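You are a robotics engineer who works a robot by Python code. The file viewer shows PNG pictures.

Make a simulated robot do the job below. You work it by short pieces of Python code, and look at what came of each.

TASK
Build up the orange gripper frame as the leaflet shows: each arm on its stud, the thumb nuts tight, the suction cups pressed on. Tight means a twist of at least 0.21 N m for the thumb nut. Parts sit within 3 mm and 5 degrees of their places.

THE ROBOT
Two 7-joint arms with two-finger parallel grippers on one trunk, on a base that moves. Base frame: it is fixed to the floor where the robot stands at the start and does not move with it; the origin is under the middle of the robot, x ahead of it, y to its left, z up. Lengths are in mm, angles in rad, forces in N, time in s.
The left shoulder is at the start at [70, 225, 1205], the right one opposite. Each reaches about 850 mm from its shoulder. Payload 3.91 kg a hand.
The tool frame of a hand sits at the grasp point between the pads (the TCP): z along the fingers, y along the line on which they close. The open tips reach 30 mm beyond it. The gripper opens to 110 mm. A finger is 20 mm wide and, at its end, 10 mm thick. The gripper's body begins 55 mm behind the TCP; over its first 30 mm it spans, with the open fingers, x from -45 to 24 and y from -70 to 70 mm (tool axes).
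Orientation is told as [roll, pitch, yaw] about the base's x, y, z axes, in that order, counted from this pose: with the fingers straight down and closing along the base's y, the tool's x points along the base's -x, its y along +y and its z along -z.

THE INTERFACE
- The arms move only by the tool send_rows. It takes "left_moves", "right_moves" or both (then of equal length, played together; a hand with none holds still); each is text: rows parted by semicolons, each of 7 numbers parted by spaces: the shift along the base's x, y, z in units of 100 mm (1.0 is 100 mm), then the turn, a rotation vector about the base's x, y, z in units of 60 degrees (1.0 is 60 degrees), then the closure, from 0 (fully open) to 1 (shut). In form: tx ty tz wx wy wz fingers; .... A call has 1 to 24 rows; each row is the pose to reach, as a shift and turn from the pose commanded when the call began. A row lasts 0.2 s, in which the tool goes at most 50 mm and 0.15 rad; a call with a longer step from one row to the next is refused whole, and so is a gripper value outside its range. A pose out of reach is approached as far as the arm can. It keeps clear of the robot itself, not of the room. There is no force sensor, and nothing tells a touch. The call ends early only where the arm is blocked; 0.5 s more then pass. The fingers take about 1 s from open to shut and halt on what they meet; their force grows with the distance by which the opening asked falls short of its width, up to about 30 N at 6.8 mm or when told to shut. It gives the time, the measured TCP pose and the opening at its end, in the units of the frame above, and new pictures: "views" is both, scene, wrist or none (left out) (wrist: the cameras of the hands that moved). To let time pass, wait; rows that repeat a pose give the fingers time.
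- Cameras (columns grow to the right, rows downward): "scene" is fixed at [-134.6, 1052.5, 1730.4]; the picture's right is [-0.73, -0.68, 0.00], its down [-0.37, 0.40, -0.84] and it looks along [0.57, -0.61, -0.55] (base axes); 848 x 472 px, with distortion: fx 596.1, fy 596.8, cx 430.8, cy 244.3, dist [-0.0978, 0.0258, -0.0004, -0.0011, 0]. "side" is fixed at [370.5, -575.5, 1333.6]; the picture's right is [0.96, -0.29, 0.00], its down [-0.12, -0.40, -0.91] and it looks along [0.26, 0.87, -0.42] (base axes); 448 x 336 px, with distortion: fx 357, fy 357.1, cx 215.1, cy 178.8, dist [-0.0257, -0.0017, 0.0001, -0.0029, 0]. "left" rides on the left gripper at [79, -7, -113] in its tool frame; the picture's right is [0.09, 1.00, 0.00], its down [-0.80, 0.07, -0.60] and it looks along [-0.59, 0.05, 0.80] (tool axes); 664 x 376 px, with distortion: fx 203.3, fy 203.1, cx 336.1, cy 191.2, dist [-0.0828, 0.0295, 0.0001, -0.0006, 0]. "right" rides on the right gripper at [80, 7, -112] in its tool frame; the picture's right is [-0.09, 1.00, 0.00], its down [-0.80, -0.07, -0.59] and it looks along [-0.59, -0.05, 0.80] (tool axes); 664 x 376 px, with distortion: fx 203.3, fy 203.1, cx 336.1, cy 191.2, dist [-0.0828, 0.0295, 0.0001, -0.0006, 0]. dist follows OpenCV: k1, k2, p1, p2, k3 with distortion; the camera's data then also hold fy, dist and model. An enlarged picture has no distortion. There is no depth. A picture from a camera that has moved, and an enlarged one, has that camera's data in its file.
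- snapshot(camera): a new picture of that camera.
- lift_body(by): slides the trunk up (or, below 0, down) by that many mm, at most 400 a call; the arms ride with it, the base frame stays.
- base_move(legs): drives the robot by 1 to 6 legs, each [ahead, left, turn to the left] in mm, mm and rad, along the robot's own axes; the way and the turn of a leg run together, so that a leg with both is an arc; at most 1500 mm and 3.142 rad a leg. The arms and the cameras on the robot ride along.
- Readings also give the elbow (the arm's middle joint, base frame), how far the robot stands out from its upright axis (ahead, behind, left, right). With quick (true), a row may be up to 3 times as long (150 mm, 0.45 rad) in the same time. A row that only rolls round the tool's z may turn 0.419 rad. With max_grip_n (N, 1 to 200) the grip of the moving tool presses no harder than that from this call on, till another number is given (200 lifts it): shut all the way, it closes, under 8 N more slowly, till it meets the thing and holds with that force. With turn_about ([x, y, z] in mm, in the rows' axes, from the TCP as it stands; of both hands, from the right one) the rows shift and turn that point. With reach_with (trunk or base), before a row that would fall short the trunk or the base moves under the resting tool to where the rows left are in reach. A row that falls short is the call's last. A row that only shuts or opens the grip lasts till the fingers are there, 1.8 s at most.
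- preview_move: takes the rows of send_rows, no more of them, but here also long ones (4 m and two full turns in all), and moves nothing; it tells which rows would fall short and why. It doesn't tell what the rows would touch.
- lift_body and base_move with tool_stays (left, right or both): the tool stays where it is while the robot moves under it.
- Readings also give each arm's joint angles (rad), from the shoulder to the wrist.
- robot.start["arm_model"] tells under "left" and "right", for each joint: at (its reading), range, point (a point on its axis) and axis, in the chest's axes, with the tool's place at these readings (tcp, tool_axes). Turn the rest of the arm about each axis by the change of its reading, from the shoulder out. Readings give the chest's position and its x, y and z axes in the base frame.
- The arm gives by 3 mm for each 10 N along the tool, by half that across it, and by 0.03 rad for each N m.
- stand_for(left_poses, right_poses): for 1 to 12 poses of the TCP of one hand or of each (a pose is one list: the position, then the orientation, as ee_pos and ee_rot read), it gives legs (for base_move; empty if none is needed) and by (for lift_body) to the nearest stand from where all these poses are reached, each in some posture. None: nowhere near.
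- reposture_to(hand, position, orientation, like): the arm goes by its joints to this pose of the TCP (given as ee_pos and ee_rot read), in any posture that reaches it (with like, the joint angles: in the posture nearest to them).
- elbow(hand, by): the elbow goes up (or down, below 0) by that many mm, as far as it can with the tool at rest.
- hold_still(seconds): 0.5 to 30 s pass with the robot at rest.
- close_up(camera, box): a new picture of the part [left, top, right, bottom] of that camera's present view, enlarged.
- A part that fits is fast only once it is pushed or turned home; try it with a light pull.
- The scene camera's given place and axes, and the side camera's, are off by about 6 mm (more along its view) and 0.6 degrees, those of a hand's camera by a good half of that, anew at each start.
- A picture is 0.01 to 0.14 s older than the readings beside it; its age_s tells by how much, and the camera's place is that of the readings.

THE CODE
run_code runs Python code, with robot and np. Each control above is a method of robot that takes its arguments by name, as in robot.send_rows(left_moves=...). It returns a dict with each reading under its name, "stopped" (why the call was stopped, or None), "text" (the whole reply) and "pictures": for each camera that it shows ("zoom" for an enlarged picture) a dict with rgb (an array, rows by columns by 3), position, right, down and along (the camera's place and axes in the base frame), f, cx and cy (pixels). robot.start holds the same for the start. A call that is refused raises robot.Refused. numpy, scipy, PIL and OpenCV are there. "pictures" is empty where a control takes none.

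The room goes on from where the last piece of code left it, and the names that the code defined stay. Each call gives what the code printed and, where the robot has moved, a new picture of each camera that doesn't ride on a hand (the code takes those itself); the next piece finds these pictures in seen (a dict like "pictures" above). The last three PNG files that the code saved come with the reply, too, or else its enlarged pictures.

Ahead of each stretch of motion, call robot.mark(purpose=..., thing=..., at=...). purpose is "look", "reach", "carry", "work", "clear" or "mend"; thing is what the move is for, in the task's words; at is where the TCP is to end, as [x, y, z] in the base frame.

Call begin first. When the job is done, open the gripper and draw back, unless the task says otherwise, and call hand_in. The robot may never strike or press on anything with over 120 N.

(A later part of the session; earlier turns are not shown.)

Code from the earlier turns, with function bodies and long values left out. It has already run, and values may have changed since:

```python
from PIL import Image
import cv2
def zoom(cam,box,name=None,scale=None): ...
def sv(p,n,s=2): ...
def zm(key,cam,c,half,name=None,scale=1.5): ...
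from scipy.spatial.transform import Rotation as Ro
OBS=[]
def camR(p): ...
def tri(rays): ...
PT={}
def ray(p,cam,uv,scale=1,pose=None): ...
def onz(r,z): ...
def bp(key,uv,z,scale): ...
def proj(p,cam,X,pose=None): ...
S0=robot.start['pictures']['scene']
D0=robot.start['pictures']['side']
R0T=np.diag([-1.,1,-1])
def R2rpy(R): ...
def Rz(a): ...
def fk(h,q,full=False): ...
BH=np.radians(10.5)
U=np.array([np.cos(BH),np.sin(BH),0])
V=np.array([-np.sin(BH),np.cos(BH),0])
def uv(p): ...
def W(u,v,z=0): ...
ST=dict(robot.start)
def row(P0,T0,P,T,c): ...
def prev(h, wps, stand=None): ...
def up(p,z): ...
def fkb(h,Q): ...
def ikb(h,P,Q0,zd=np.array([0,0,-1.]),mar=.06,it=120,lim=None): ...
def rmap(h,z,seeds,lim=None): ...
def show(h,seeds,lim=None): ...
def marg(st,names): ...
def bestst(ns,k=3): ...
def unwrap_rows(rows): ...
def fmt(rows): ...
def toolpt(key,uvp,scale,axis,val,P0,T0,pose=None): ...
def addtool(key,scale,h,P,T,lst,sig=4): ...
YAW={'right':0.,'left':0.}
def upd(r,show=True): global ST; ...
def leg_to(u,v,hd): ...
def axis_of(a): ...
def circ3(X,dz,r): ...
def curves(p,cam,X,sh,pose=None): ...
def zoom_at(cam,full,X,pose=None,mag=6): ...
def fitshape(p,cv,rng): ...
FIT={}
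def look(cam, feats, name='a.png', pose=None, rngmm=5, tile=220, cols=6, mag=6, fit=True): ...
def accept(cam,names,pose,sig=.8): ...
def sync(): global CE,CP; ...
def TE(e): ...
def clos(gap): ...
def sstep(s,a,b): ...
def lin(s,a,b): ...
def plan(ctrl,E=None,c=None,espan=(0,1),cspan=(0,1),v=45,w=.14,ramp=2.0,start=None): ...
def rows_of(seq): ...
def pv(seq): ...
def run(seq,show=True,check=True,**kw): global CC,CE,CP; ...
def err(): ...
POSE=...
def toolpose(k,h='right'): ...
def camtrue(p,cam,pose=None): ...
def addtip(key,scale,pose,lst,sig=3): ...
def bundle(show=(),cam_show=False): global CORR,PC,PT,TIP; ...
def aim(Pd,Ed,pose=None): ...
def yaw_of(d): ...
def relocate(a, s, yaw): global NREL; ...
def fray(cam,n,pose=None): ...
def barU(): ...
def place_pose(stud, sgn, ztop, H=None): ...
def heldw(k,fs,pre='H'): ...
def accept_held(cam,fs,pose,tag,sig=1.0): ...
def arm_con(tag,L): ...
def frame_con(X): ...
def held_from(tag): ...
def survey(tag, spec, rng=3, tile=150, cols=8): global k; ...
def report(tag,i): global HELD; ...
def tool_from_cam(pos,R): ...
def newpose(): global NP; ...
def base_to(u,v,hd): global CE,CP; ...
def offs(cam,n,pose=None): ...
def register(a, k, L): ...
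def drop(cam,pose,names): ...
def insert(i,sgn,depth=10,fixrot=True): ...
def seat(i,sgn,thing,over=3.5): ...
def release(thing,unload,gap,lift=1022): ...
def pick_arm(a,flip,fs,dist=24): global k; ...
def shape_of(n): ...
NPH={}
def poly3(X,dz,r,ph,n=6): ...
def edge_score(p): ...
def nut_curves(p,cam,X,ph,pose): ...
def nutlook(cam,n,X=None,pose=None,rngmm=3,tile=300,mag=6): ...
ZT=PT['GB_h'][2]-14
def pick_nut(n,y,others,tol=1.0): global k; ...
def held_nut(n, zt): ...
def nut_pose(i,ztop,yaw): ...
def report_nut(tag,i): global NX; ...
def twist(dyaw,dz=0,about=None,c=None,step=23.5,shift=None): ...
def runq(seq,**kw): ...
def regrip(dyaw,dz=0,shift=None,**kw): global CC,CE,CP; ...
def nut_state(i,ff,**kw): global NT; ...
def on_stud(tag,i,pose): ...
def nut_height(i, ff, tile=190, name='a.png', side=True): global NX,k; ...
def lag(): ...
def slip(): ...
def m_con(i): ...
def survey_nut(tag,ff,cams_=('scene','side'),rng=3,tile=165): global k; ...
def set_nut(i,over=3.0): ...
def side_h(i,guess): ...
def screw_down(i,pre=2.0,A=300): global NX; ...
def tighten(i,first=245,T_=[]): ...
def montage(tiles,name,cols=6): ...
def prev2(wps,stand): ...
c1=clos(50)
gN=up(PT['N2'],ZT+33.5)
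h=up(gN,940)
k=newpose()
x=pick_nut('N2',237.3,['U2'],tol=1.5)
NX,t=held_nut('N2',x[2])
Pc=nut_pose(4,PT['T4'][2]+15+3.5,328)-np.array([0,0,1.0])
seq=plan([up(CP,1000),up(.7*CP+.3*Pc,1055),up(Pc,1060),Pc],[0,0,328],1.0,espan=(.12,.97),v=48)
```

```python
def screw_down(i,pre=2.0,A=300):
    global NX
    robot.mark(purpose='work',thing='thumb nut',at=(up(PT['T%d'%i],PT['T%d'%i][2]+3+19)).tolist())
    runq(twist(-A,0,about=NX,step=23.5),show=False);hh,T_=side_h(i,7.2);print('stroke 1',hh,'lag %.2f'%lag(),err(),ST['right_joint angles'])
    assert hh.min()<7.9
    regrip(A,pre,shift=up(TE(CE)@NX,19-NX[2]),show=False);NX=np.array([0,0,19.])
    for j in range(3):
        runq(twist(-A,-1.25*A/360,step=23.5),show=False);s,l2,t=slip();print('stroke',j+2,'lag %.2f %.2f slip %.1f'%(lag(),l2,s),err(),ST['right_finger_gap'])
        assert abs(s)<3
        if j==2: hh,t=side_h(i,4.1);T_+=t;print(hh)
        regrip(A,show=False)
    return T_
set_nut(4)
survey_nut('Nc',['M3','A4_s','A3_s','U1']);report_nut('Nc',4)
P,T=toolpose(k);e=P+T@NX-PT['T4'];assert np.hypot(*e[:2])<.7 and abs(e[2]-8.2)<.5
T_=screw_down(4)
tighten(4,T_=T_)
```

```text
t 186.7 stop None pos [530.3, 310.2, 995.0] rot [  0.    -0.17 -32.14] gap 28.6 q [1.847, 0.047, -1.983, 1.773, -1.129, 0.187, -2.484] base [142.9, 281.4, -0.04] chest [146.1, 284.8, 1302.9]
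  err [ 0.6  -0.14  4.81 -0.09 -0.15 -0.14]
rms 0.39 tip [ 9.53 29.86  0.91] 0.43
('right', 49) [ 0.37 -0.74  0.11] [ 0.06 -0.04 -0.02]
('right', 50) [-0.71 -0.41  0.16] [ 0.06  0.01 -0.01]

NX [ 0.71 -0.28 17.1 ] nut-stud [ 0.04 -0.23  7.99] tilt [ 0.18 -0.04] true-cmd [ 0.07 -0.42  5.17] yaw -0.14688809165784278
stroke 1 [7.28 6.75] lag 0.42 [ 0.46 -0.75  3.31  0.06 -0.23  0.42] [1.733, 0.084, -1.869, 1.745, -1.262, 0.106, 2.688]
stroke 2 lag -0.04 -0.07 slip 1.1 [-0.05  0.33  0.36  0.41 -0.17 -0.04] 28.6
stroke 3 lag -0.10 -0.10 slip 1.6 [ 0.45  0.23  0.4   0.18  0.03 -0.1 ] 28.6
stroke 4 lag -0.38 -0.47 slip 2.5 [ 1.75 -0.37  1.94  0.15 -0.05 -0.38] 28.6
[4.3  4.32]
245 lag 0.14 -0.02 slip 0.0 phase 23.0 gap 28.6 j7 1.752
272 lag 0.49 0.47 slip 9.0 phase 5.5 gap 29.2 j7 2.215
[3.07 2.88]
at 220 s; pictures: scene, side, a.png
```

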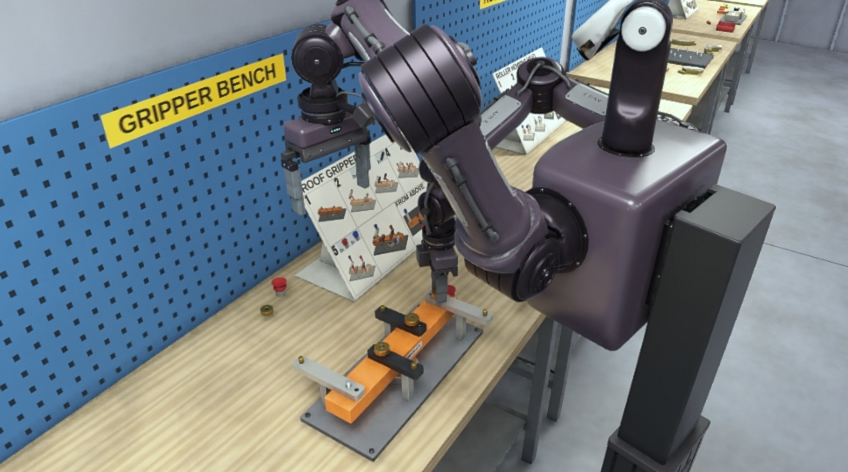

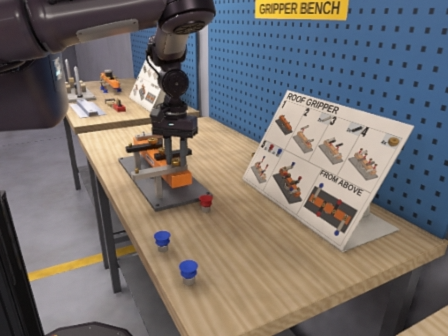

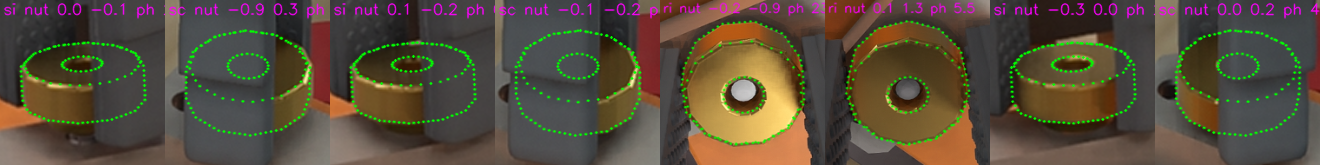

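```python
def vis_yaw(ff):
    # tool yaw against the frame, from the hand camera alone
    global k
    k=newpose();t=[]
    for f in ff:
        if f[0]=='M': t+=nutlook('right',f,tile=165);accept('right',[f],k,sig=2)
        else:
            t+=look('right',[f],rngmm=3,name=None,tile=165)
            if f in FIT['right']: accept('right',[f],k,sig=1.5)
    import io,contextlib
    with contextlib.redirect_stdout(io.StringIO()): bundle()
    return (np.degrees(R2rpy(toolpose(k)[1])[2])-CE[2]+180)%360-180,t
runq(twist(-25,0,step=10),show=False)
s,l2,t=slip();print('lag %.2f %.2f slip %.1f phase %.1f'%(lag(),l2,s,NPH[('right','nut')]),'gap',ST['right_finger_gap'],ST['right_joint angles'],CE)
sv(robot.snapshot(camera='right')['pictures']['right'],'b.png',1.2)
y1,t1=vis_yaw(['U1','A4_s','R2']);print('vision lag',y1);montage(t+t1,'a.png',8)
```

```text
lag 0.74 0.81 slip 3.2 phase 5.0 gap 28.7 [1.714, 0.089, -1.876, 1.749, -1.257, 0.087, 2.625] [ 0.  0. 31.]
U1 outside
A4_s outside
vision lag 0.8143210838488812
at 221 s; pictures: scene, side, b.png, a.png
```

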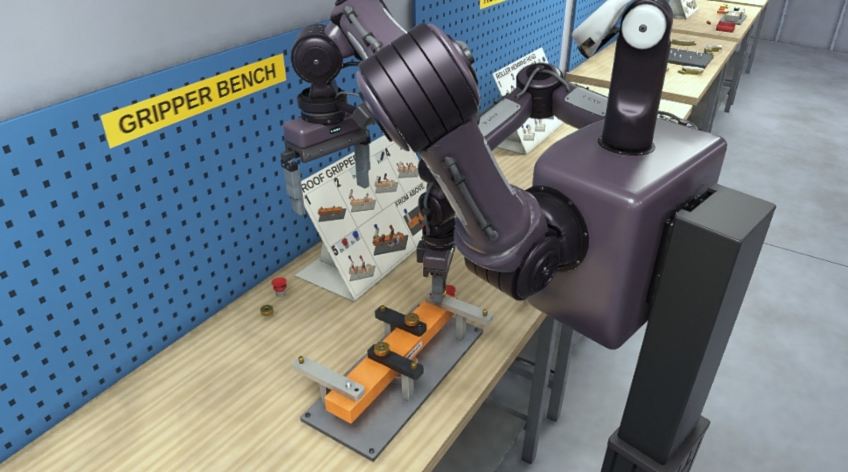

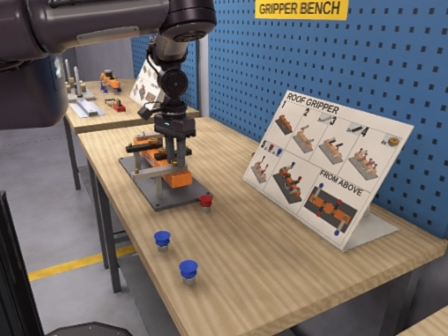

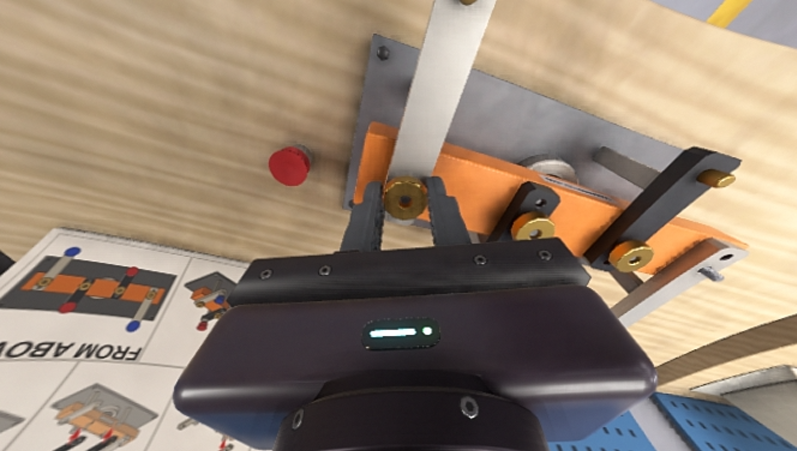

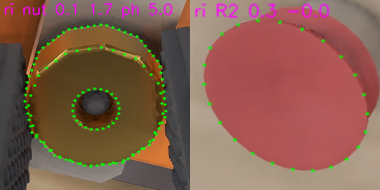

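```python
PT['M4']=PT['T4']+[0,0,3.1]
print('panel',[uv(onz(ray(S0,'scene',q),ZT)) for q in[(0,462),(250,292)]],uv(bp('s3',(0,337),ZT,1.5)),uv(bp('s3',(493,0),ZT,1.5)))
print('leaflet foot',uv(bp('s3',(1179,215),ZT,1.5)),uv(bp('s3',(684,12),ZT,1.5)),uv(bp('d3',(990,478),ZT,2.5)))
a=tri([ray(S0,'scene',(294,186)),ray(D0,'side',(289,90))]);print('top',uv(a),a[2]);print(uv(PT['N1']),uv(PT['R1']))
EDGE=np.array([W(806,221,860)+(W(952,221,1128)-W(806,221,860))*s for s in np.linspace(0,1,30)])
BOARD=np.vstack([EDGE-V*d for d in np.arange(0,400,12)])
def armgeo(st,P,T,seeds=([1.6,.4,-2.2,.9,-1.05,.4,0],)):
    Rb=Rz(BH+np.radians(st[2]));c=W(st[0],st[1],st[3])+Rb@[4,0,0]
    Q,e=ikb('right',(Rb.T@(P-c))[None],np.array(seeds,float)[:,:6],zd=Rb.T@T[:,2],mar=.03)
    _,_,pts,ax=fk('right',np.r_[Q[0],0],True);pts=pts@Rb.T+c
    seg=lambda a,b:np.array([a+(b-a)*s for s in np.linspace(0,1,15)])
    d=lambda A:np.linalg.norm(A[:,None]-BOARD[None],axis=2).min()
    box=np.array([[x,y,z] for x in(-24,0,24) for y in np.linspace(-70,70,8) for z in(-55,-80,-105)]+[[-45,y,z] for y in(-20,20) for z in(-55,-100)]+[[x,y,z] for x in(60,105) for y in(-18,32) for z in(-90,-135)],float)@T.T+P
    return 'q',Q[0],'e %.1f fore %.0f wrist %.0f hand %.0f panel %.0f'%(e[0],d(seg(pts[3],pts[4])),d(np.vstack([seg(pts[4],pts[5]),seg(pts[5],pts[6])])),d(box),1037-(box@U).max())
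def tiltE(yaw,t):
    # hand leans back toward its camera side by t degrees, about the closing axis
    T=Rz(np.radians(yaw))@Ro.from_euler('y',-np.radians(t)).as_matrix()@R0T;e=np.degrees(R2rpy(T));e[2]=yaw;return e
for st in[(200,290,42,1302),(200,330,40,1302),(200,370,38,1302)]:
    print(st,*armgeo(st,up(PT['N1'],893),TE([0,0,301])),marg(st,['N1','T1','C2','C3']))
    for y,t in[(325,25),(315,25),(325,30),(335,30)]:
        E=tiltE(y,t);print('   R1',y,t,*armgeo(st,PT['R1']-12*TE(E)[:,2],TE(E)))
print(tiltE(325,25),TE(tiltE(325,25))[:,2])
```

```text
panel [array([1044.76,  932.4 ]), array([1034.12,  330.83])] [1040.71  438.45] [1040.97  250.33]
leaflet foot [799.51 220.77] [987.69 223.74] [ 798.98 -194.49]
top [948.84 221.99] 1123.8358713666833
[939.54 366.22] [964.73 295.97]
(200, 290, 42, 1302) q [ 1.48  0.54 -2.27  0.6  -1.02  0.54] e 0.0 fore 168 wrist 146 hand 98 panel 23 [ 14.13 136.16  19.19  23.  ]
   R1 325 25 q [ 1.61  0.62 -2.42  0.92 -1.05  0.08] e 0.0 fore 173 wrist 121 hand 44 panel 27
   R1 315 25 q [ 1.56  0.54 -2.44  0.77 -1.11  0.2 ] e 0.0 fore 182 wrist 129 hand 52 panel 18
   R1 325 30 q [ 1.6   0.58 -2.45  0.93 -1.07  0.02] e 0.0 fore 187 wrist 128 hand 48 panel 31
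   R1 335 30 q [ 1.65  0.67 -2.44  1.07 -1.   -0.09] e 0.0 fore 175 wrist 118 hand 40 panel 42
(200, 330, 40, 1302) q [ 1.5   0.6  -2.26  0.68 -1.01  0.5 ] e 0.0 fore 167 wrist 146 hand 98 panel 23 [ 23.13 109.26  -6.46   5.93]
   R1 325 25 q [ 1.63  0.68 -2.41  0.98 -1.03  0.04] e 0.0 fore 173 wrist 121 hand 44 panel 27
   R1 315 25 q [ 1.58  0.6  -2.43  0.84 -1.09  0.15] e 0.0 fore 182 wrist 129 hand 52 panel 18
   R1 325 30 q [ 1.63  0.64 -2.45  1.   -1.05 -0.02] e 0.0 fore 186 wrist 128 hand 48 panel 31
   R1 335 30 q [ 1.66  0.73 -2.44  1.12 -0.97 -0.12] e 0.0 fore 174 wrist 118 hand 40 panel 42
(200, 370, 38, 1302) q [ 1.51  0.65 -2.26  0.73 -1.01  0.48] e 0.0 fore 168 wrist 146 hand 98 panel 23 [ 29.88  81.93 -29.25 -19.75]
   R1 325 25 q [ 1.64  0.73 -2.41  1.01 -1.01  0.01] e 0.0 fore 172 wrist 121 hand 44 panel 27
   R1 315 25 q [ 1.6   0.65 -2.43  0.89 -1.07  0.11] e 0.0 fore 182 wrist 129 hand 52 panel 18
   R1 325 30 q [ 1.64  0.69 -2.45  1.04 -1.02 -0.06] e 0.0 fore 186 wrist 128 hand 48 panel 31
   R1 335 30 q [ 1.68  0.78 -2.43  1.16 -0.95 -0.15] e 0.0 fore 173 wrist 118 hand 40 panel 42
[  0. -25. 325.] [ 0.35 -0.24 -0.91]
at 221 s; pictures: none, as the robot has not moved
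```

```python
st=(200,300,42,1302)
for y,t in[(150,-30),(155,-30),(160,-30),(155,-25),(-12,30),(-15,35)]:
    E=tiltE(y,t);print('   R1',y,t,*armgeo(st,PT['R1']-12*TE(E)[:,2],TE(E)))
y0=YAW['right']
base=[(W(760,340,1100),301),(up(PT['N1'],940),301),(up(PT['N1'],893),301),(up(PT['N1'],1000),301),(up(PT['T1'],1050),370),(up(PT['T1'],993),370),(up(PT['T1'],993),70)]
print(prev2(base,st))
E=tiltE(155,-30);g=PT['R1']-12*TE(E)[:,2]
for n,y2 in[('A3_s',155),('A3_s',200),('A3_s',230),('A2_s',155),('A2_s',230),('A2_s',260)]:
    E2=tiltE(y2,-30);g2=PT[n]+[0,0,26]-12*TE(E2)[:,2]
    print(n,y2,prev2([(W(760,380,1080),155,E[:2]),(g-60*TE(E)[:,2],155,E[:2]),(g,155,E[:2]),(g+[-30,20,60],155,E[:2]),(g2+[0,0,60],y2,E2[:2]),(g2,y2,E2[:2])],st))
```

```text
R1 150 -30 q [ 1.64  0.66 -2.45  1.03 -1.03 -0.05] e 0.0 fore 181 wrist 123 hand 43 panel 30
   R1 155 -30 q [ 1.66  0.7  -2.44  1.09 -0.99 -0.1 ] e 0.0 fore 175 wrist 118 hand 40 panel 29
   R1 160 -30 q [ 1.67  0.75 -2.43  1.15 -0.95 -0.15] e 0.0 fore 168 wrist 112 hand 35 panel 29
   R1 155 -25 q [ 1.65  0.73 -2.4   1.06 -0.99 -0.02] e 0.0 fore 162 wrist 112 hand 36 panel 19
   R1 -12 30 q [ 1.69  0.82 -2.42  1.23 -0.89 -0.21] e 0.0 fore 156 wrist 103 hand 28 panel 57
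   R1 -15 35 q [ 1.69  0.76 -2.46  1.23 -0.91 -0.28] e 0.0 fore 171 wrist 111 hand 33 panel 59
([4, 5, 6, 7, 8, 9, 13], 'every row is in reach')
A3_s 155 ([2, 3, 4, 5, 6, 7], 'every row is in reach')
A3_s 200 ([2, 3, 4, 5, 6, 7], 'right hand would fall short: row 6, 7 (row 6: joint 4, 5 at its end (1 is at the shoulder); short by 35.0 mm and 0.087 rad; the last pose is in reach with the trunk moved by 50.0 mm; with reach_with the robot looks for a place from which the rows are in reach)')
A3_s 230 ([2, 3, 4, 5, 6, 7], 'right hand would fall short: row 6, 7 (row 6: joint 4 at its end (1 is at the shoulder); short by 46.0 mm and 0.192 rad; the last pose is in reach with the trunk moved by 50.0 mm; with reach_with the robot looks for a place from which the rows are in reach)')
A2_s 155 ([2, 3, 4, 5, 6, 7], 'every row is in reach')
A2_s 230 ([2, 3, 4, 5, 6, 7], 'right hand would fall short: row 6, 7 (row 6: joint 4, 5 at its end (1 is at the shoulder); short by 123.0 mm and 0.349 rad; the last pose is in reach with the trunk moved by 50.0 mm; with reach_with the robot looks for a place from which the rows are in reach)')
A2_s 260 ([2, 3, 4, 5, 7, 8], 'right hand would fall short: row 7, 8 (row 7: joint 4 at its end (1 is at the shoulder); short by 139.0 mm and 0.576 rad; the last pose is in reach with the trunk moved by 100.0 mm; with reach_with the robot looks for a place from which the rows are in reach)')
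at 221 s; pictures: scene, side
```

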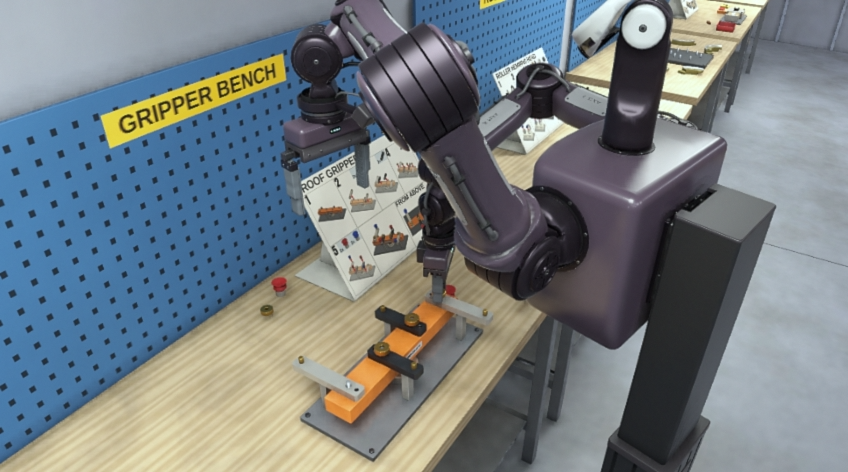

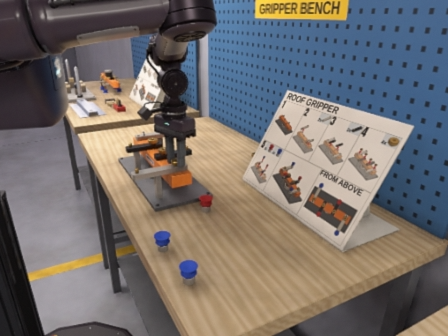

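```python
robot.mark(purpose='clear',thing='thumb nut',at=up(CP,1055).tolist())
c1=clos(50);run([(CP.copy(),CE.copy(),c1)],show=False)
p=robot.snapshot(camera='right')['pictures']['right'];print('lag after release %.2f %.2f'%(lag(),(np.degrees(R2rpy(tool_from_cam(p['position'],camR(p))[1])[2])-CE[2]+180)%360-180))
run(plan([up(CP,1055)],v=30),show=False)
gN=up(PT['N1'],ZT+33.5);h=up(gN,940)-6*U
robot.mark(purpose='reach',thing='thumb nut',at=gN.tolist())
base_to(198,300,42)
seq=plan([W(650,470,1080),W(860,380,1050),h],[0,0,301],None,espan=(0,.72),v=48,w=.24)
print(len(seq))
def clear_of(seq):
    box=np.array([[x,y,z] for x in(-24,0,24) for y in np.linspace(-70,70,8) for z in(-55,-80,-105)]+[[-45,y,z] for y in(-20,20) for z in(-55,-100)]+[[x,y,z] for x in(60,105) for y in(-18,32) for z in(-90,-135)]+[[x,y,30] for x in(-10,10) for y in(-38,38)],float)
    o=[]
    for p,e,c in seq:
        B=box@TE(e).T+p;o.append((np.linalg.norm(B[:,None]-BOARD[None],axis=2).min(),1040-(B@U).max(),B[:,2].min()))
    return np.array(o).min(0)
print(clear_of(seq));assert clear_of(seq)[:2].min()>20
run(seq,quick=True)
k=newpose()
t=look('right',['R1'],rngmm=4,tile=220,name=None)
t+=nutlook('right','N1',rngmm=4,tile=220)
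t+=nutlook('scene','M4',tile=220)+nutlook('side','M4',tile=220);montage(t,'a.png')
sv(robot.snapshot(camera='right')['pictures']['right'],'b.png',1.2)
```

```text
lag after release 0.17 0.25
t 226.6 stop None pos [344.5, 662.5, 1056.7] rot [ 0.11  0.06 85.66] gap 50.3 q [1.939, 0.098, -1.864, 1.817, -1.232, 0.291, 2.698] base [138.9, 334.8, 0.909] chest [142.7, 337.9, 1300.8]
[197.59 303.88] 41.58186357739183
21
[ 98.38  32.49 910.  ]
t 231.9 stop None pos [851.7, 531.0, 940.2] rot [  0.    -0.06 -58.9 ] gap 50.3 q [1.642, 0.674, -2.253, 0.843, -1.1, 0.452, -2.515] base [138.9, 334.9, 0.909] chest [144.5, 336.2, 1301.4]
  err [ 0.53  0.79  0.2  -0.05 -0.03  0.1 ]
at 232 s; pictures: scene, side, a.png, b.png
```

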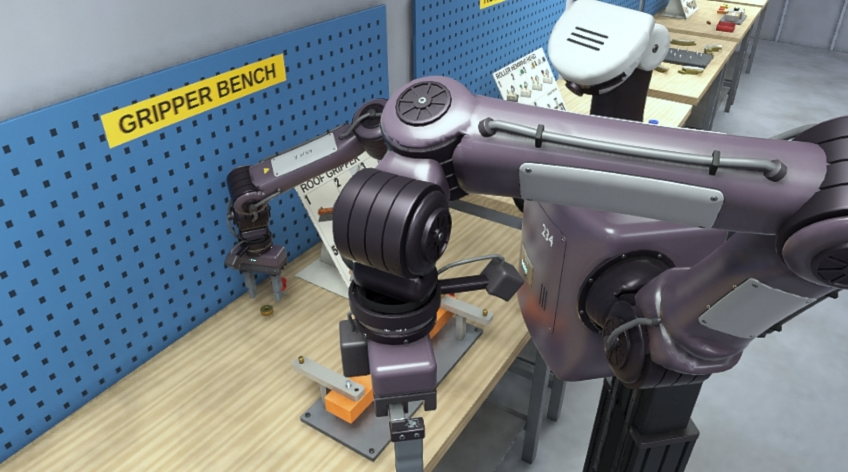

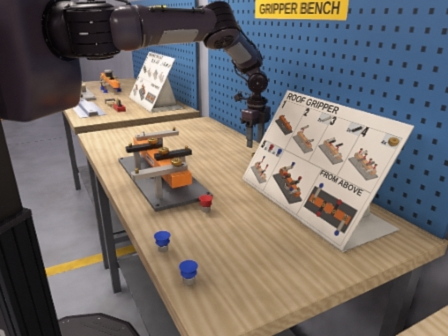

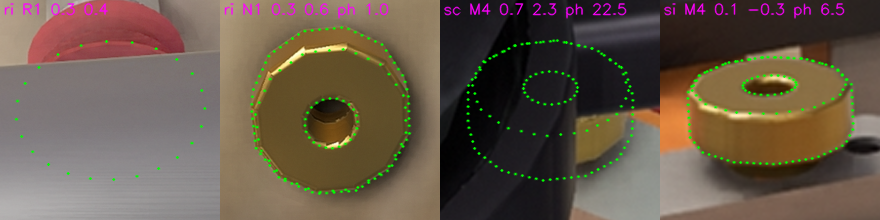

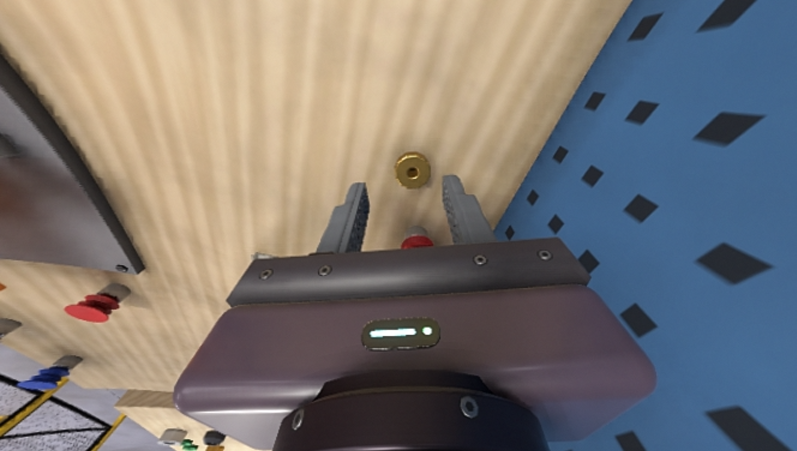

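```python
accept('right',['N1'],k,sig=1.2);t=look('right',['R2','U1'],rngmm=3,tile=150,name='b.png');accept('right',['R2'],k,sig=2.5);bundle(['N1'])
x=pick_nut('N1',301,['R2'],tol=1.5)
NX,t=held_nut('N1',x[2])
Pc=nut_pose(1,PT['T1'][2]+15+3.5,355)-np.array([-1,0,1.0])
robot.mark(purpose='carry',thing='thumb nut',at=nut_pose(1,PT['T1'][2]+8,355).tolist())
seq=plan([up(CP-10*U,985),up(.7*CP+.3*Pc,1050),up(Pc,1058),Pc],[0,0,355],1.0,espan=(.25,.97),v=46)
print(len(seq),clear_of(seq));run(seq)
sv(robot.snapshot(camera='right')['pictures']['right'],'b.png',1.2)
survey_nut('Nd',['M2','M3','A2_s','A4_s']);report_nut('Nd',1)
```

```text
U1 outside
rms 0.39 tip [ 9.53 29.86  0.92] 0.43
('right', 51) [ 0.08 -0.15  0.05] [-0.01 -0.   -0.  ]
('right', 52) [-0.4   0.31 -0.07] [-0.01  0.03  0.03]
N1 [857.17 531.23 875.48]
t 233.6 stop None pos [856.5, 531.4, 891.9] rot [ -0.17  -0.11 -58.84] gap 46.5 q [1.506, 0.588, -2.272, 0.674, -1.012, 0.515, -2.52] base [138.9, 334.9, 0.909] chest [144.5, 336.4, 1301.4]
  err [-1.29 -0.32 -1.42 -0.07  0.1   0.24]
rms 0.39 tip [ 9.53 29.85  0.91] 0.43
('right', 52) [-0.55  0.3  -0.09] [-0.01  0.03  0.04]
('right', 53) [ 1.43  0.16 -0.02] [ 0.03 -0.03  0.01]

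nut in tool [-0.87  0.89 17.31] tilt [-0.24 -0.05]
t 234.6 stop None pos [857.3, 531.4, 894.7] rot [ -0.11  -0.52 -58.9 ] gap 28.2 q [1.51, 0.586, -2.274, 0.679, -1.019, 0.508, -2.517] base [138.9, 334.9, 0.909] chest [144.4, 336.2, 1301.4]
  err [-0.49 -0.32  1.38 -0.38 -0.16  0.18]
held nut [ 0.43 -0.01 17.31] phase in tool 1.078287959378315
13 [ 99.08  27.88 879.03]
t 238.3 stop None pos [474.4, 606.6, 1005.4] rot [-0.06 -0.06 -4.93] gap 28.2 q [1.878, 0.487, -2.04, 1.948, -1.175, 0.133, -2.295] base [138.9, 334.9, 0.909] chest [143.1, 337.8, 1302.3]
  err [-1.3   1.46  0.41 -0.06 -0.05  0.07]
A4_s outside
rms 0.39 tip [ 9.53 29.85  0.91] 0.43
('right', 53) [ 1.43  0.17 -0.02] [ 0.03 -0.03  0.01]
('right', 55) [ 0.09 -0.5   0.12] [ 0.   -0.01  0.01]

NX [-0.1  -0.14 18.56] nut-stud [ 0.05 -0.   16.05] tilt [-0.03  0.02] true-cmd [-1.46  0.18 -0.22] yaw 0.11943744052689453
at 238 s; pictures: scene, side, c.png, b.png, a.png
```

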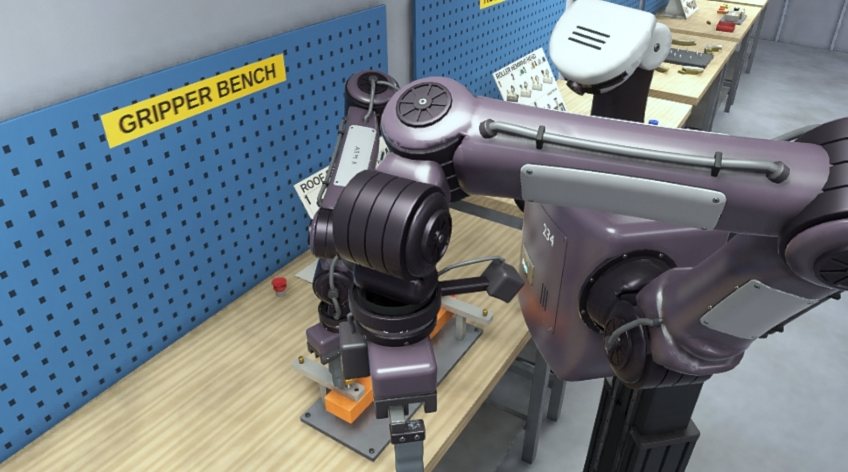

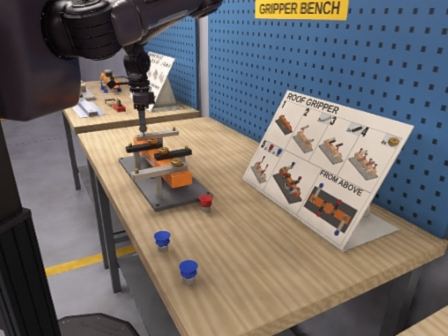

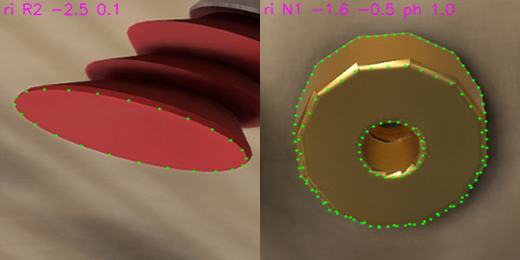

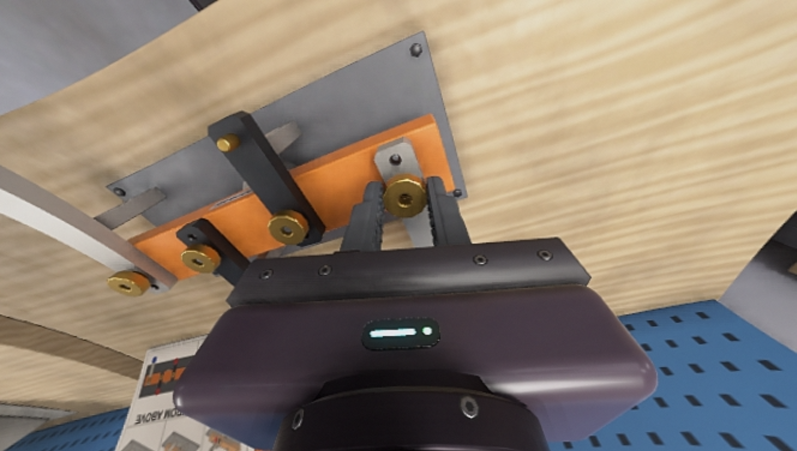

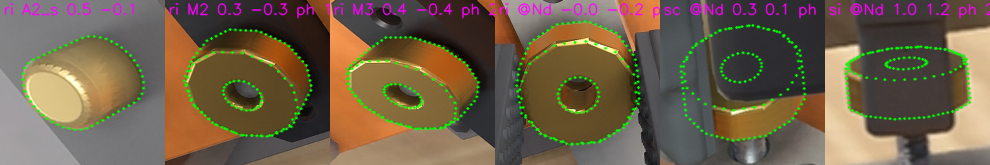

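```python
P,T=toolpose(k);e=P+T@NX-PT['T1'];Pc=CP-up(e,0);z0=CP[2];D=e[2]-8.2+3.2
run([(up(Pc,z0-d),CE+[0,0,a],1.0) for d,a in((1.5,4),(4,9),(6.5,13),(9,14),(D,14))])
survey_nut('Nd',['M2','M3','A2_s']);report_nut('Nd',1)
P,T=toolpose(k);e=P+T@NX-PT['T1'];assert np.hypot(*e[:2])<.7 and abs(e[2]-8.2)<.5
T_=screw_down(1)
def tighten(i,first=245,T_=[]):
    tot=0;T_=list(T_);base=None
    for d in [first,24]+[8]*6:
        runq(twist(-d,-1.25*d/360 if base is None else 0,step=22 if base is None else 9),show=False);tot+=d
        s,l2,t=slip();T_+=t;print(tot,'lag %.2f %.2f slip %.1f phase %.1f'%(lag(),l2,s,NPH[('right','nut')]),'gap',ST['right_finger_gap'],'j7',ST['right_joint angles'][6])
        if base is None: base=(lag()+l2)/2
        if abs(s)>3.2: break
    hh,t=side_h(i,3.1);print(hh);montage(T_+t,'a.png',8)
tighten(1,T_=T_)
```

```text
t 239.5 stop None pos [475.1, 605.4, 995.8] rot [-0.29  0.11  9.05] gap 28.2 q [1.878, 0.468, -2.073, 1.936, -1.143, 0.133, -2.536] base [138.9, 334.8, 0.909] chest [141.9, 336.3, 1303.5]
  err [-0.55  0.26  1.86 -0.3   0.07  0.05]
rms 0.40 tip [ 9.53 29.85  0.91] 0.44
('right', 55) [ 0.18 -0.43 -0.02] [-0.02  0.   -0.01]
('right', 56) [-0.06 -1.35  1.28] [-0.05 -0.01  0.02]

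NX [ 0.06 -0.16 18.37] nut-stud [ 0.02 -0.35  7.91] tilt [-0.08 -0.27] true-cmd [-1.3   0.01  2.48] yaw -0.06849388508794618
stroke 1 [6.78 7.05] lag 0.16 [-0.99 -0.28  1.56 -0.07 -0.03  0.16] [1.773, 0.517, -1.944, 1.923, -1.255, 0.07, 2.658]
stroke 2 lag 0.33 0.21 slip 1.3 [-0.82 -1.37 -1.13 -0.01 -0.18  0.33] 28.2
stroke 3 lag -0.36 -0.32 slip 0.3 [-1.02  1.33 -2.39  0.34 -0.38 -0.36] 28.2
stroke 4 lag -0.02 -0.06 slip 0.1 [-1.12  1.83  1.25  0.2   0.05 -0.02] 28.2
[3.32 4.  ]
245 lag 0.22 0.05 slip 0.9 phase 5.0 gap 28.2 j7 1.689
269 lag 0.50 0.48 slip 5.0 phase 15.5 gap 28.3 j7 2.121
[2.8  3.14]
at 274 s; pictures: scene, side, a.png
```

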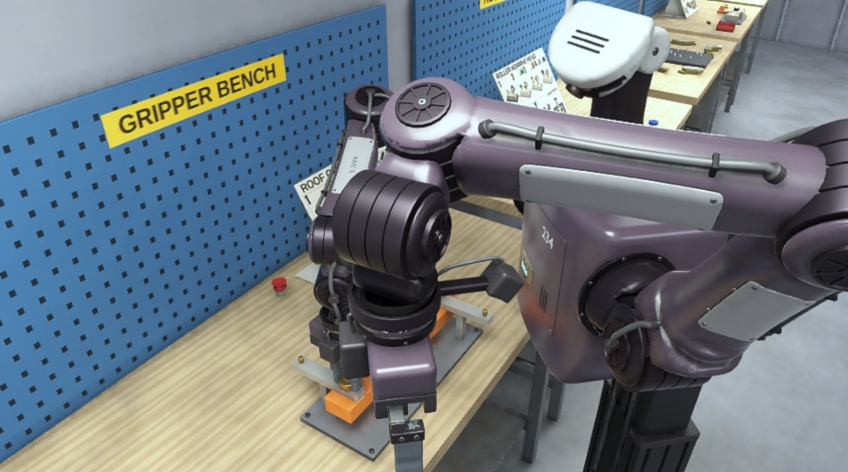

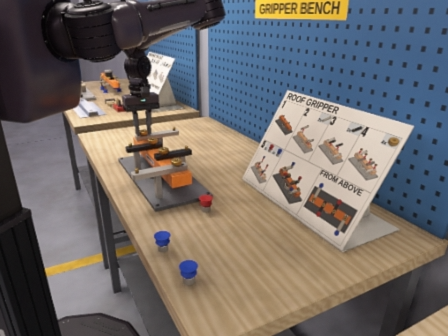

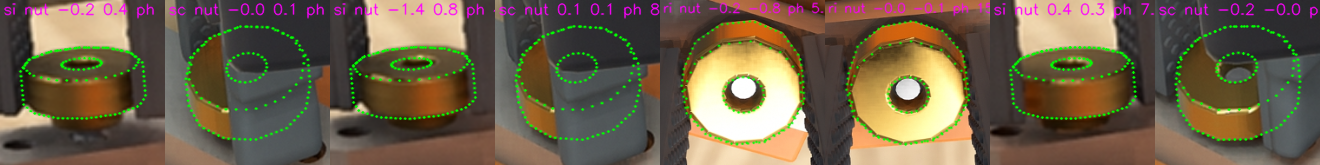

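```python
runq(twist(-29,0,step=10),show=False)
s,l2,t=slip();print('lag %.2f %.2f slip %.1f phase %.1f'%(lag(),l2,s,NPH[('right','nut')]),'gap',ST['right_finger_gap'],ST['right_joint angles'],CE)
pa=robot.snapshot(camera='right')['pictures']['right'];sv(pa,'b.png',1.2);montage(t,'a.png')
```

```text
lag 0.62 0.46 slip 3.0 phase 14.5 gap 28.6 [1.787, 0.515, -1.965, 1.932, -1.236, 0.073, 2.625] [ 0.  0. 71.]
at 275 s; pictures: scene, side, b.png, a.png
```

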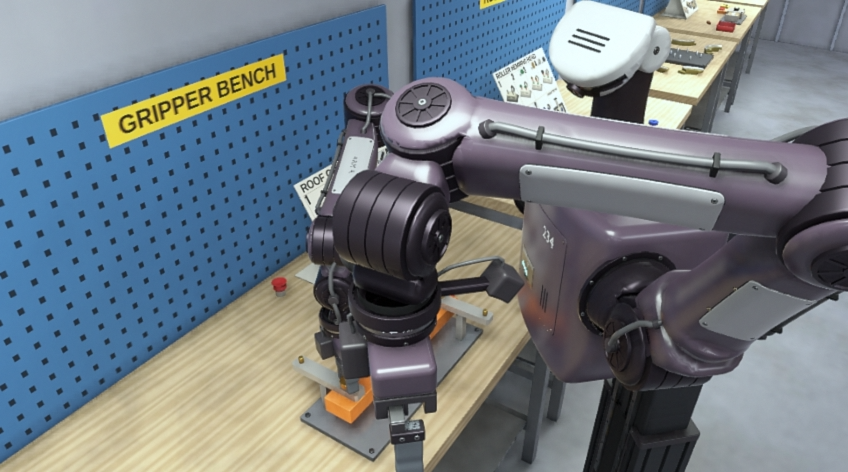

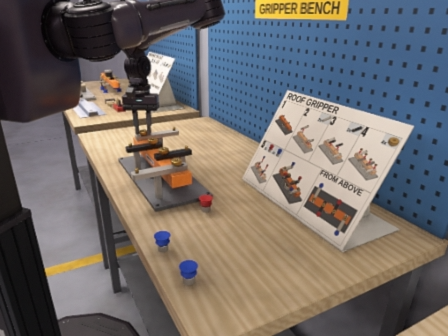

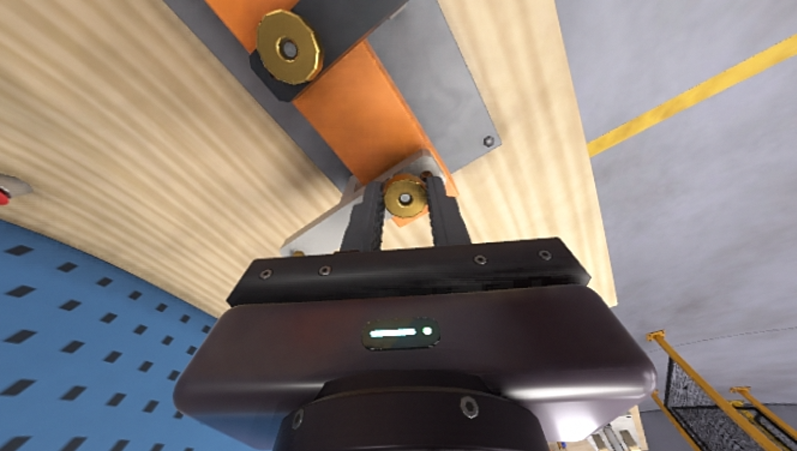

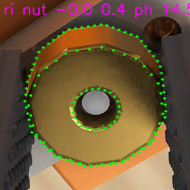

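```python
boxes=[[545,275,655,337],[490,20,600,82],[20,200,130,262]]
za=[zoom('right',b) for b in boxes]
robot.mark(purpose='clear',thing='thumb nut',at=up(CP,1055).tolist())
run([(CP.copy(),CE.copy(),clos(56))],show=False)
zb=[zoom('right',b) for b in boxes]
p=robot.snapshot(camera='right')['pictures']['right'];print('lag after release %.2f %.2f'%(lag(),(np.degrees(R2rpy(tool_from_cam(p['position'],camR(p))[1])[2])-CE[2]+180)%360-180))
A_=[];B_=[]
for a,b in zip(za,zb):
    ga,gb=[cv2.cvtColor(z['rgb'],cv2.COLOR_RGB2GRAY) for z in(a,b)]
    f0=cv2.goodFeaturesToTrack(ga,60,.08,12);f1,ok,_=cv2.calcOpticalFlowPyrLK(ga,gb,f0,None,winSize=(31,31),maxLevel=3)
    f0=f0[ok[:,0]==1,0];f1=f1[ok[:,0]==1,0];R=camR(a)
    d=lambda f:np.c_[(f-[a['cx'],a['cy']])/a['f'],np.ones(len(f))]@R.T
    d0,d1=d(f0),d(f1);az=np.degrees(np.arctan2(d1[:,1],d1[:,0])-np.arctan2(d0[:,1],d0[:,0]));print(len(f0),'azimuth change',np.median(az),np.std(az))
montage([cv2.resize(z['rgb'],(250,250)) for z in za],'a.png')
```

```text
lag after release -0.01 -0.01
60 azimuth change 0.6509681302912848 0.13826184959448076
4 azimuth change -1.6909267946525104 0.7987816558096866
44 azimuth change 0.6905381753722208 1.451962975921431
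at 277 s; pictures: scene, side, a.png
```

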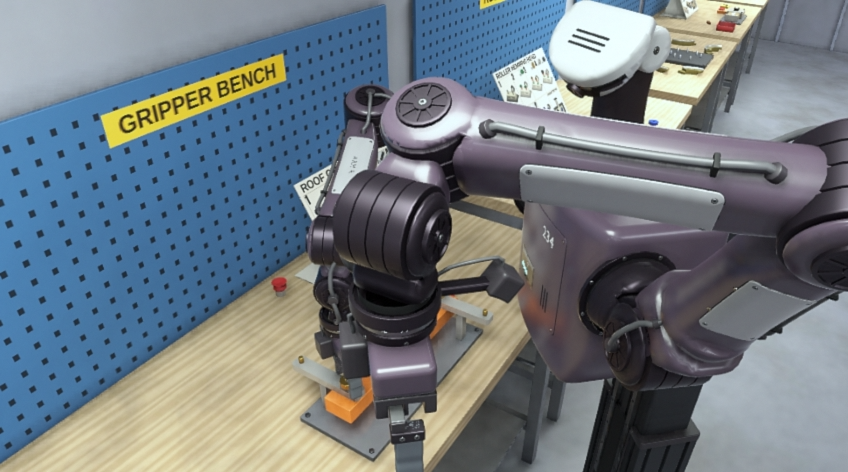

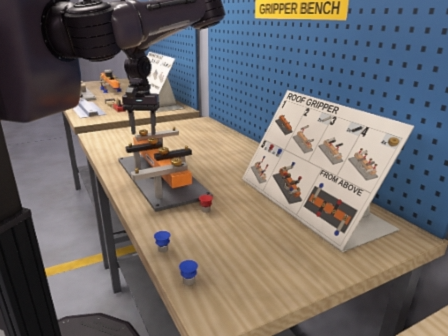

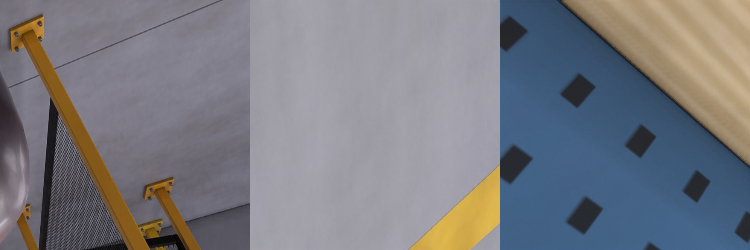

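```python
PT['M1']=PT['T1']+[0,0,3.1];ZT=PT['GB_h'][2]-14
p=zm('d8','side',(176,256),38,None);im=cv2.resize(p['rgb'],None,fx=2.6,fy=2.6,interpolation=cv2.INTER_CUBIC)
CUPC=[(0,18),(-16.3,15.8),(-22.5,11.8),(-37,11.8)]
for n in('U1',):
    for c in CUPC:
        for q in (proj(p,'side',circ3(PT[n],*c))+.5)*2.6-.5: cv2.circle(im,(int(q[0]*16),int(q[1]*16)),16,(0,255,0),-1,cv2.LINE_AA,4)
Image.fromarray(im).save('a.png');print(PT['U1'][2]-ZT)
```

```text
d8 (333, 448, 3) 2077.9 451.3 -280.9
36.90096731500864
at 277 s; pictures: a.png
```

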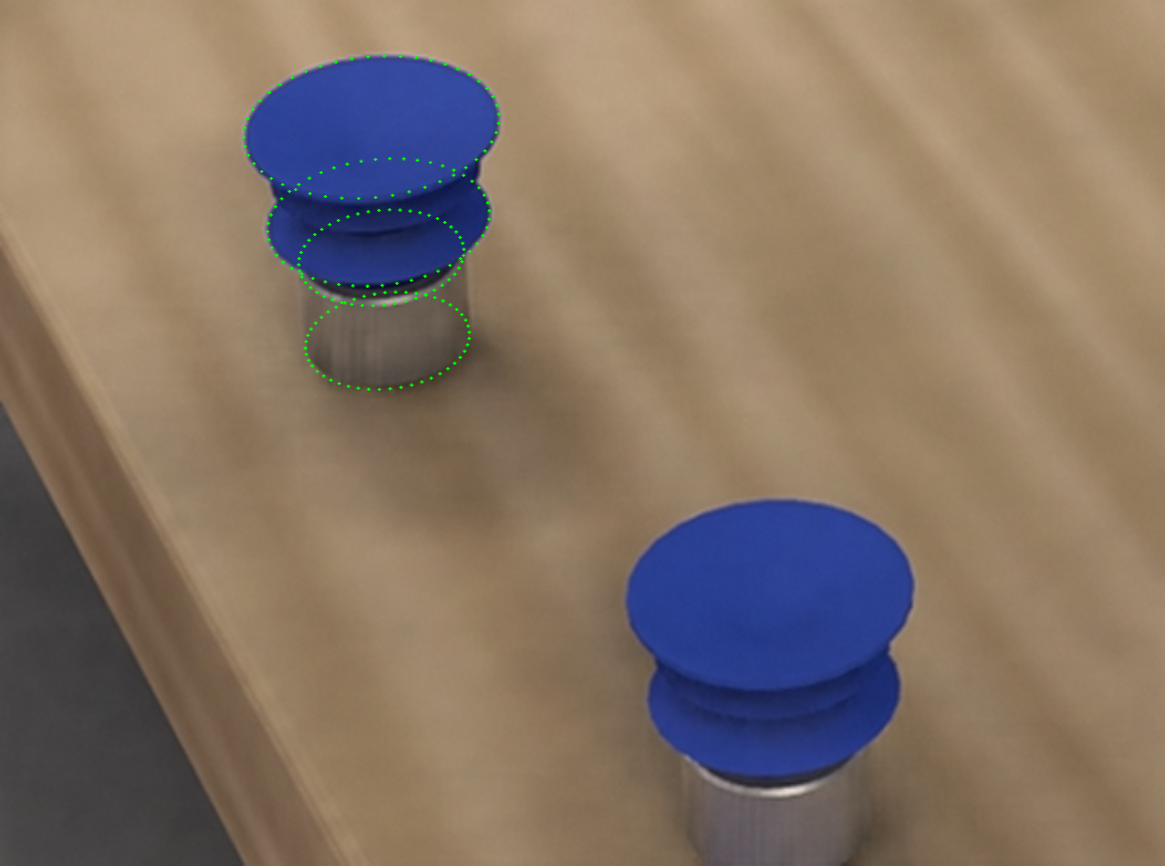

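```python
E=tiltE(152,-30);T=TE(E);gC=PT['R1']+[0,0,-7]-10*T[:,2];h=gC-45*T[:,2]
robot.mark(purpose='reach',thing='suction cup',at=gC.tolist())
seq=plan([up(CP,1055),up(.7*CP+.3*h,1065),h-90*T[:,2]-25*U,h],E,clos(60),espan=(.12,.85),v=46)
print(len(seq),clear_of(seq),clear_of([(gC,E,0)]),[(int(uv(p)[0]),int(uv(p)[1]),int(p[2])) for p,e,c in seq]);assert clear_of(seq)[:2].min()>20
run(seq)
k=newpose()
t=look('right',['R1','A1_s','A3_s','R2'],rngmm=4,tile=220)
sv(robot.snapshot(camera='right')['pictures']['right'],'b.png',1.5);zm('s7','scene',(275,265),70,'c.png',1.2);
```

```text
16 [ 43.4   49.71 906.92] [ 43.82  32.1  867.95] [(579, 507, 1008), (597, 497, 1039), (632, 478, 1052), (662, 462, 1054), (688, 448, 1052), (711, 435, 1049), (733, 423, 1046), (754, 412, 1042), (775, 400, 1037), (797, 388, 1031), (820, 376, 1024), (845, 362, 1013), (874, 347, 998), (907, 330, 974), (933, 317, 949), (943, 313, 937)]
t 281.5 stop None pos [871.2, 479.9, 937.6] rot [  0.06  30.08 152.18] gap 59.5 q [1.639, 0.77, -2.194, 1.152, -1.185, -0.241, 0.26] base [138.9, 334.9, 0.909] chest [144.9, 336.1, 1302.4]
  err [ 0.9   0.21 -0.3  -0.08 -0.05  0.15]
A1_s outside
A3_s outside
R2 outside
s7 (475, 848, 3) 3536.6 1357.7 116.0
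at 282 s; pictures: scene, side, a.png, b.png, c.png
```

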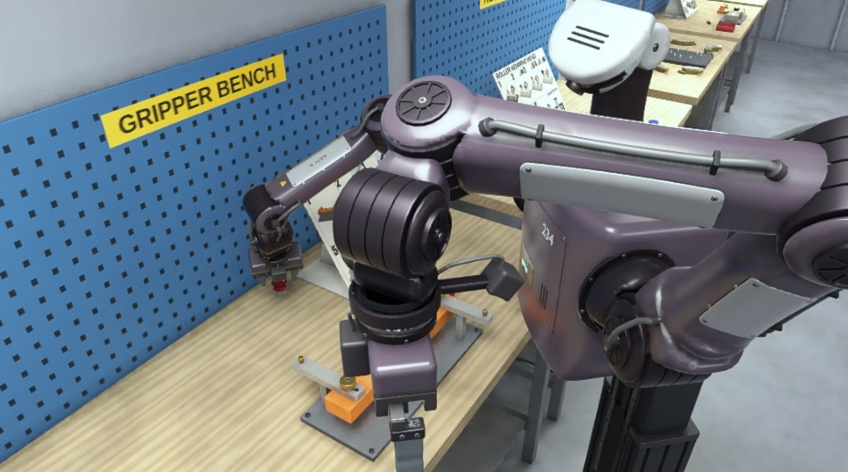

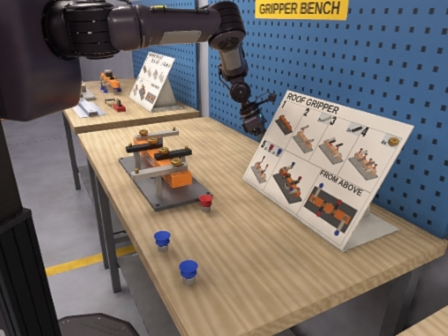

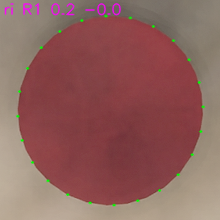

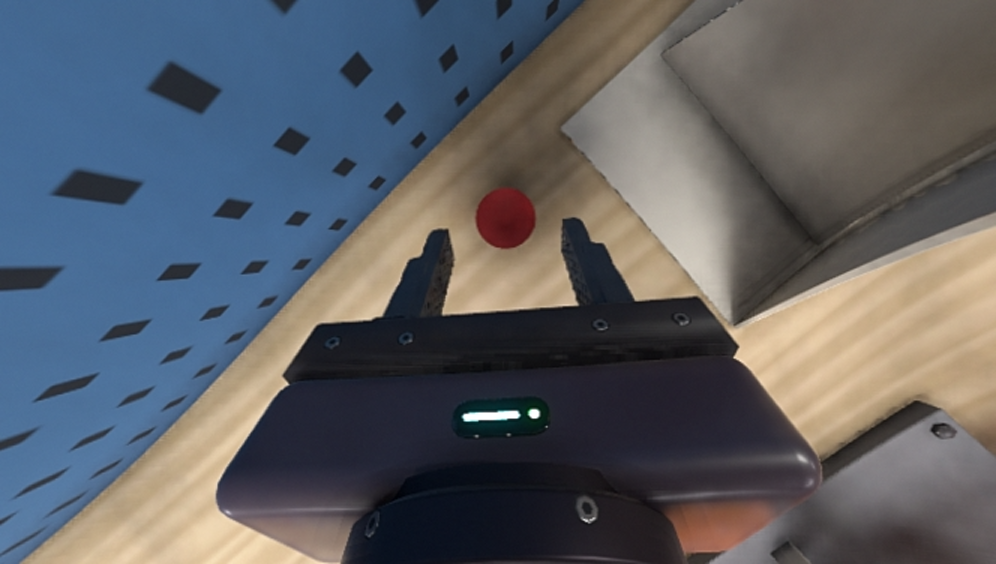

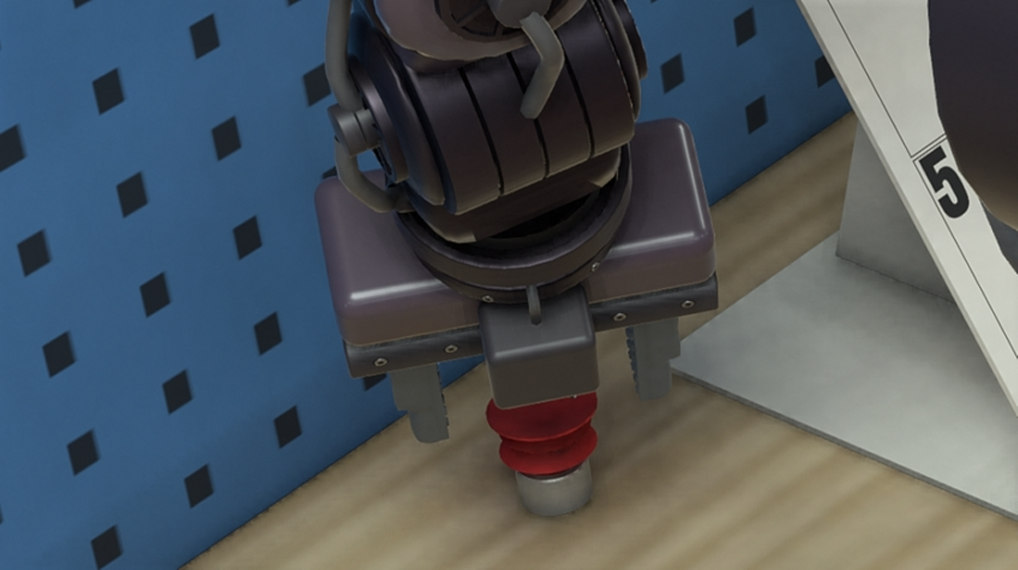

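```python
accept('right',['R1'],k,sig=1.5);bundle()
def pick_cup(n,g,E):
    global k
    Pc,Ec=aim(g,E,k);run(plan([Pc-22*TE(E)[:,2],Pc],Ec,clos(54),espan=(0,.6),v=14))
    k=newpose();look('right',[n],rngmm=4,tile=200,name='c.png');print('off',offs('right',n));assert np.abs(offs('right',n)).max()<3
    accept('right',[n],k,sig=1.5);bundle();P,T=toolpose(k);print('cup in tool',T.T@(PT[n]-P))
    run([(CP.copy(),CE.copy(),1.0)])
pick_cup('R1',gC,E)
sv(robot.snapshot(camera='right')['pictures']['right'],'b.png',1.2);zm('r7','right',(335,160),56,'a.png',1.3);
```

```text
rms 0.40 tip [ 9.53 29.86  0.91] 0.45
('right', 56) [-0.06 -1.35  1.28] [-0.05 -0.01  0.02]
('right', 57) [0.09 0.16 0.  ] [ 0. -0.  0.]

t 283.0 stop None pos [889.9, 469.4, 898.2] rot [ -0.17  29.68 152.06] gap 54.1 q [1.536, 0.744, -2.203, 1.019, -1.075, -0.209, 0.199] base [138.9, 334.9, 0.909] chest [144.9, 336.0, 1302.4]
  err [-0.84  0.64 -1.41  0.05  0.09  0.23]
off [ 0.59 -0.18  0.  ]
rms 0.40 tip [ 9.53 29.8   0.92] 0.43
('right', 57) [0.2  0.1  0.01] [ 0. -0.  0.]
('right', 58) [-0.44  0.11  0.  ] [ 0.  0. -0.]

cup in tool [ 4.73 -0.75  4.26]
t 283.9 stop None pos [890.6, 468.7, 897.3] rot [ -0.06  29.68 152.06] gap 34.6 q [1.532, 0.74, -2.201, 1.012, -1.077, -0.206, 0.197] base [138.9, 334.9, 0.909] chest [144.9, 336.0, 1302.4]
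  err [-0.14 -0.06 -2.31 -0.03  0.14  0.17]
r7 (377, 664, 3) 1188.3 338.3 376.5
at 284 s; pictures: scene, side, c.png, b.png, a.png
```

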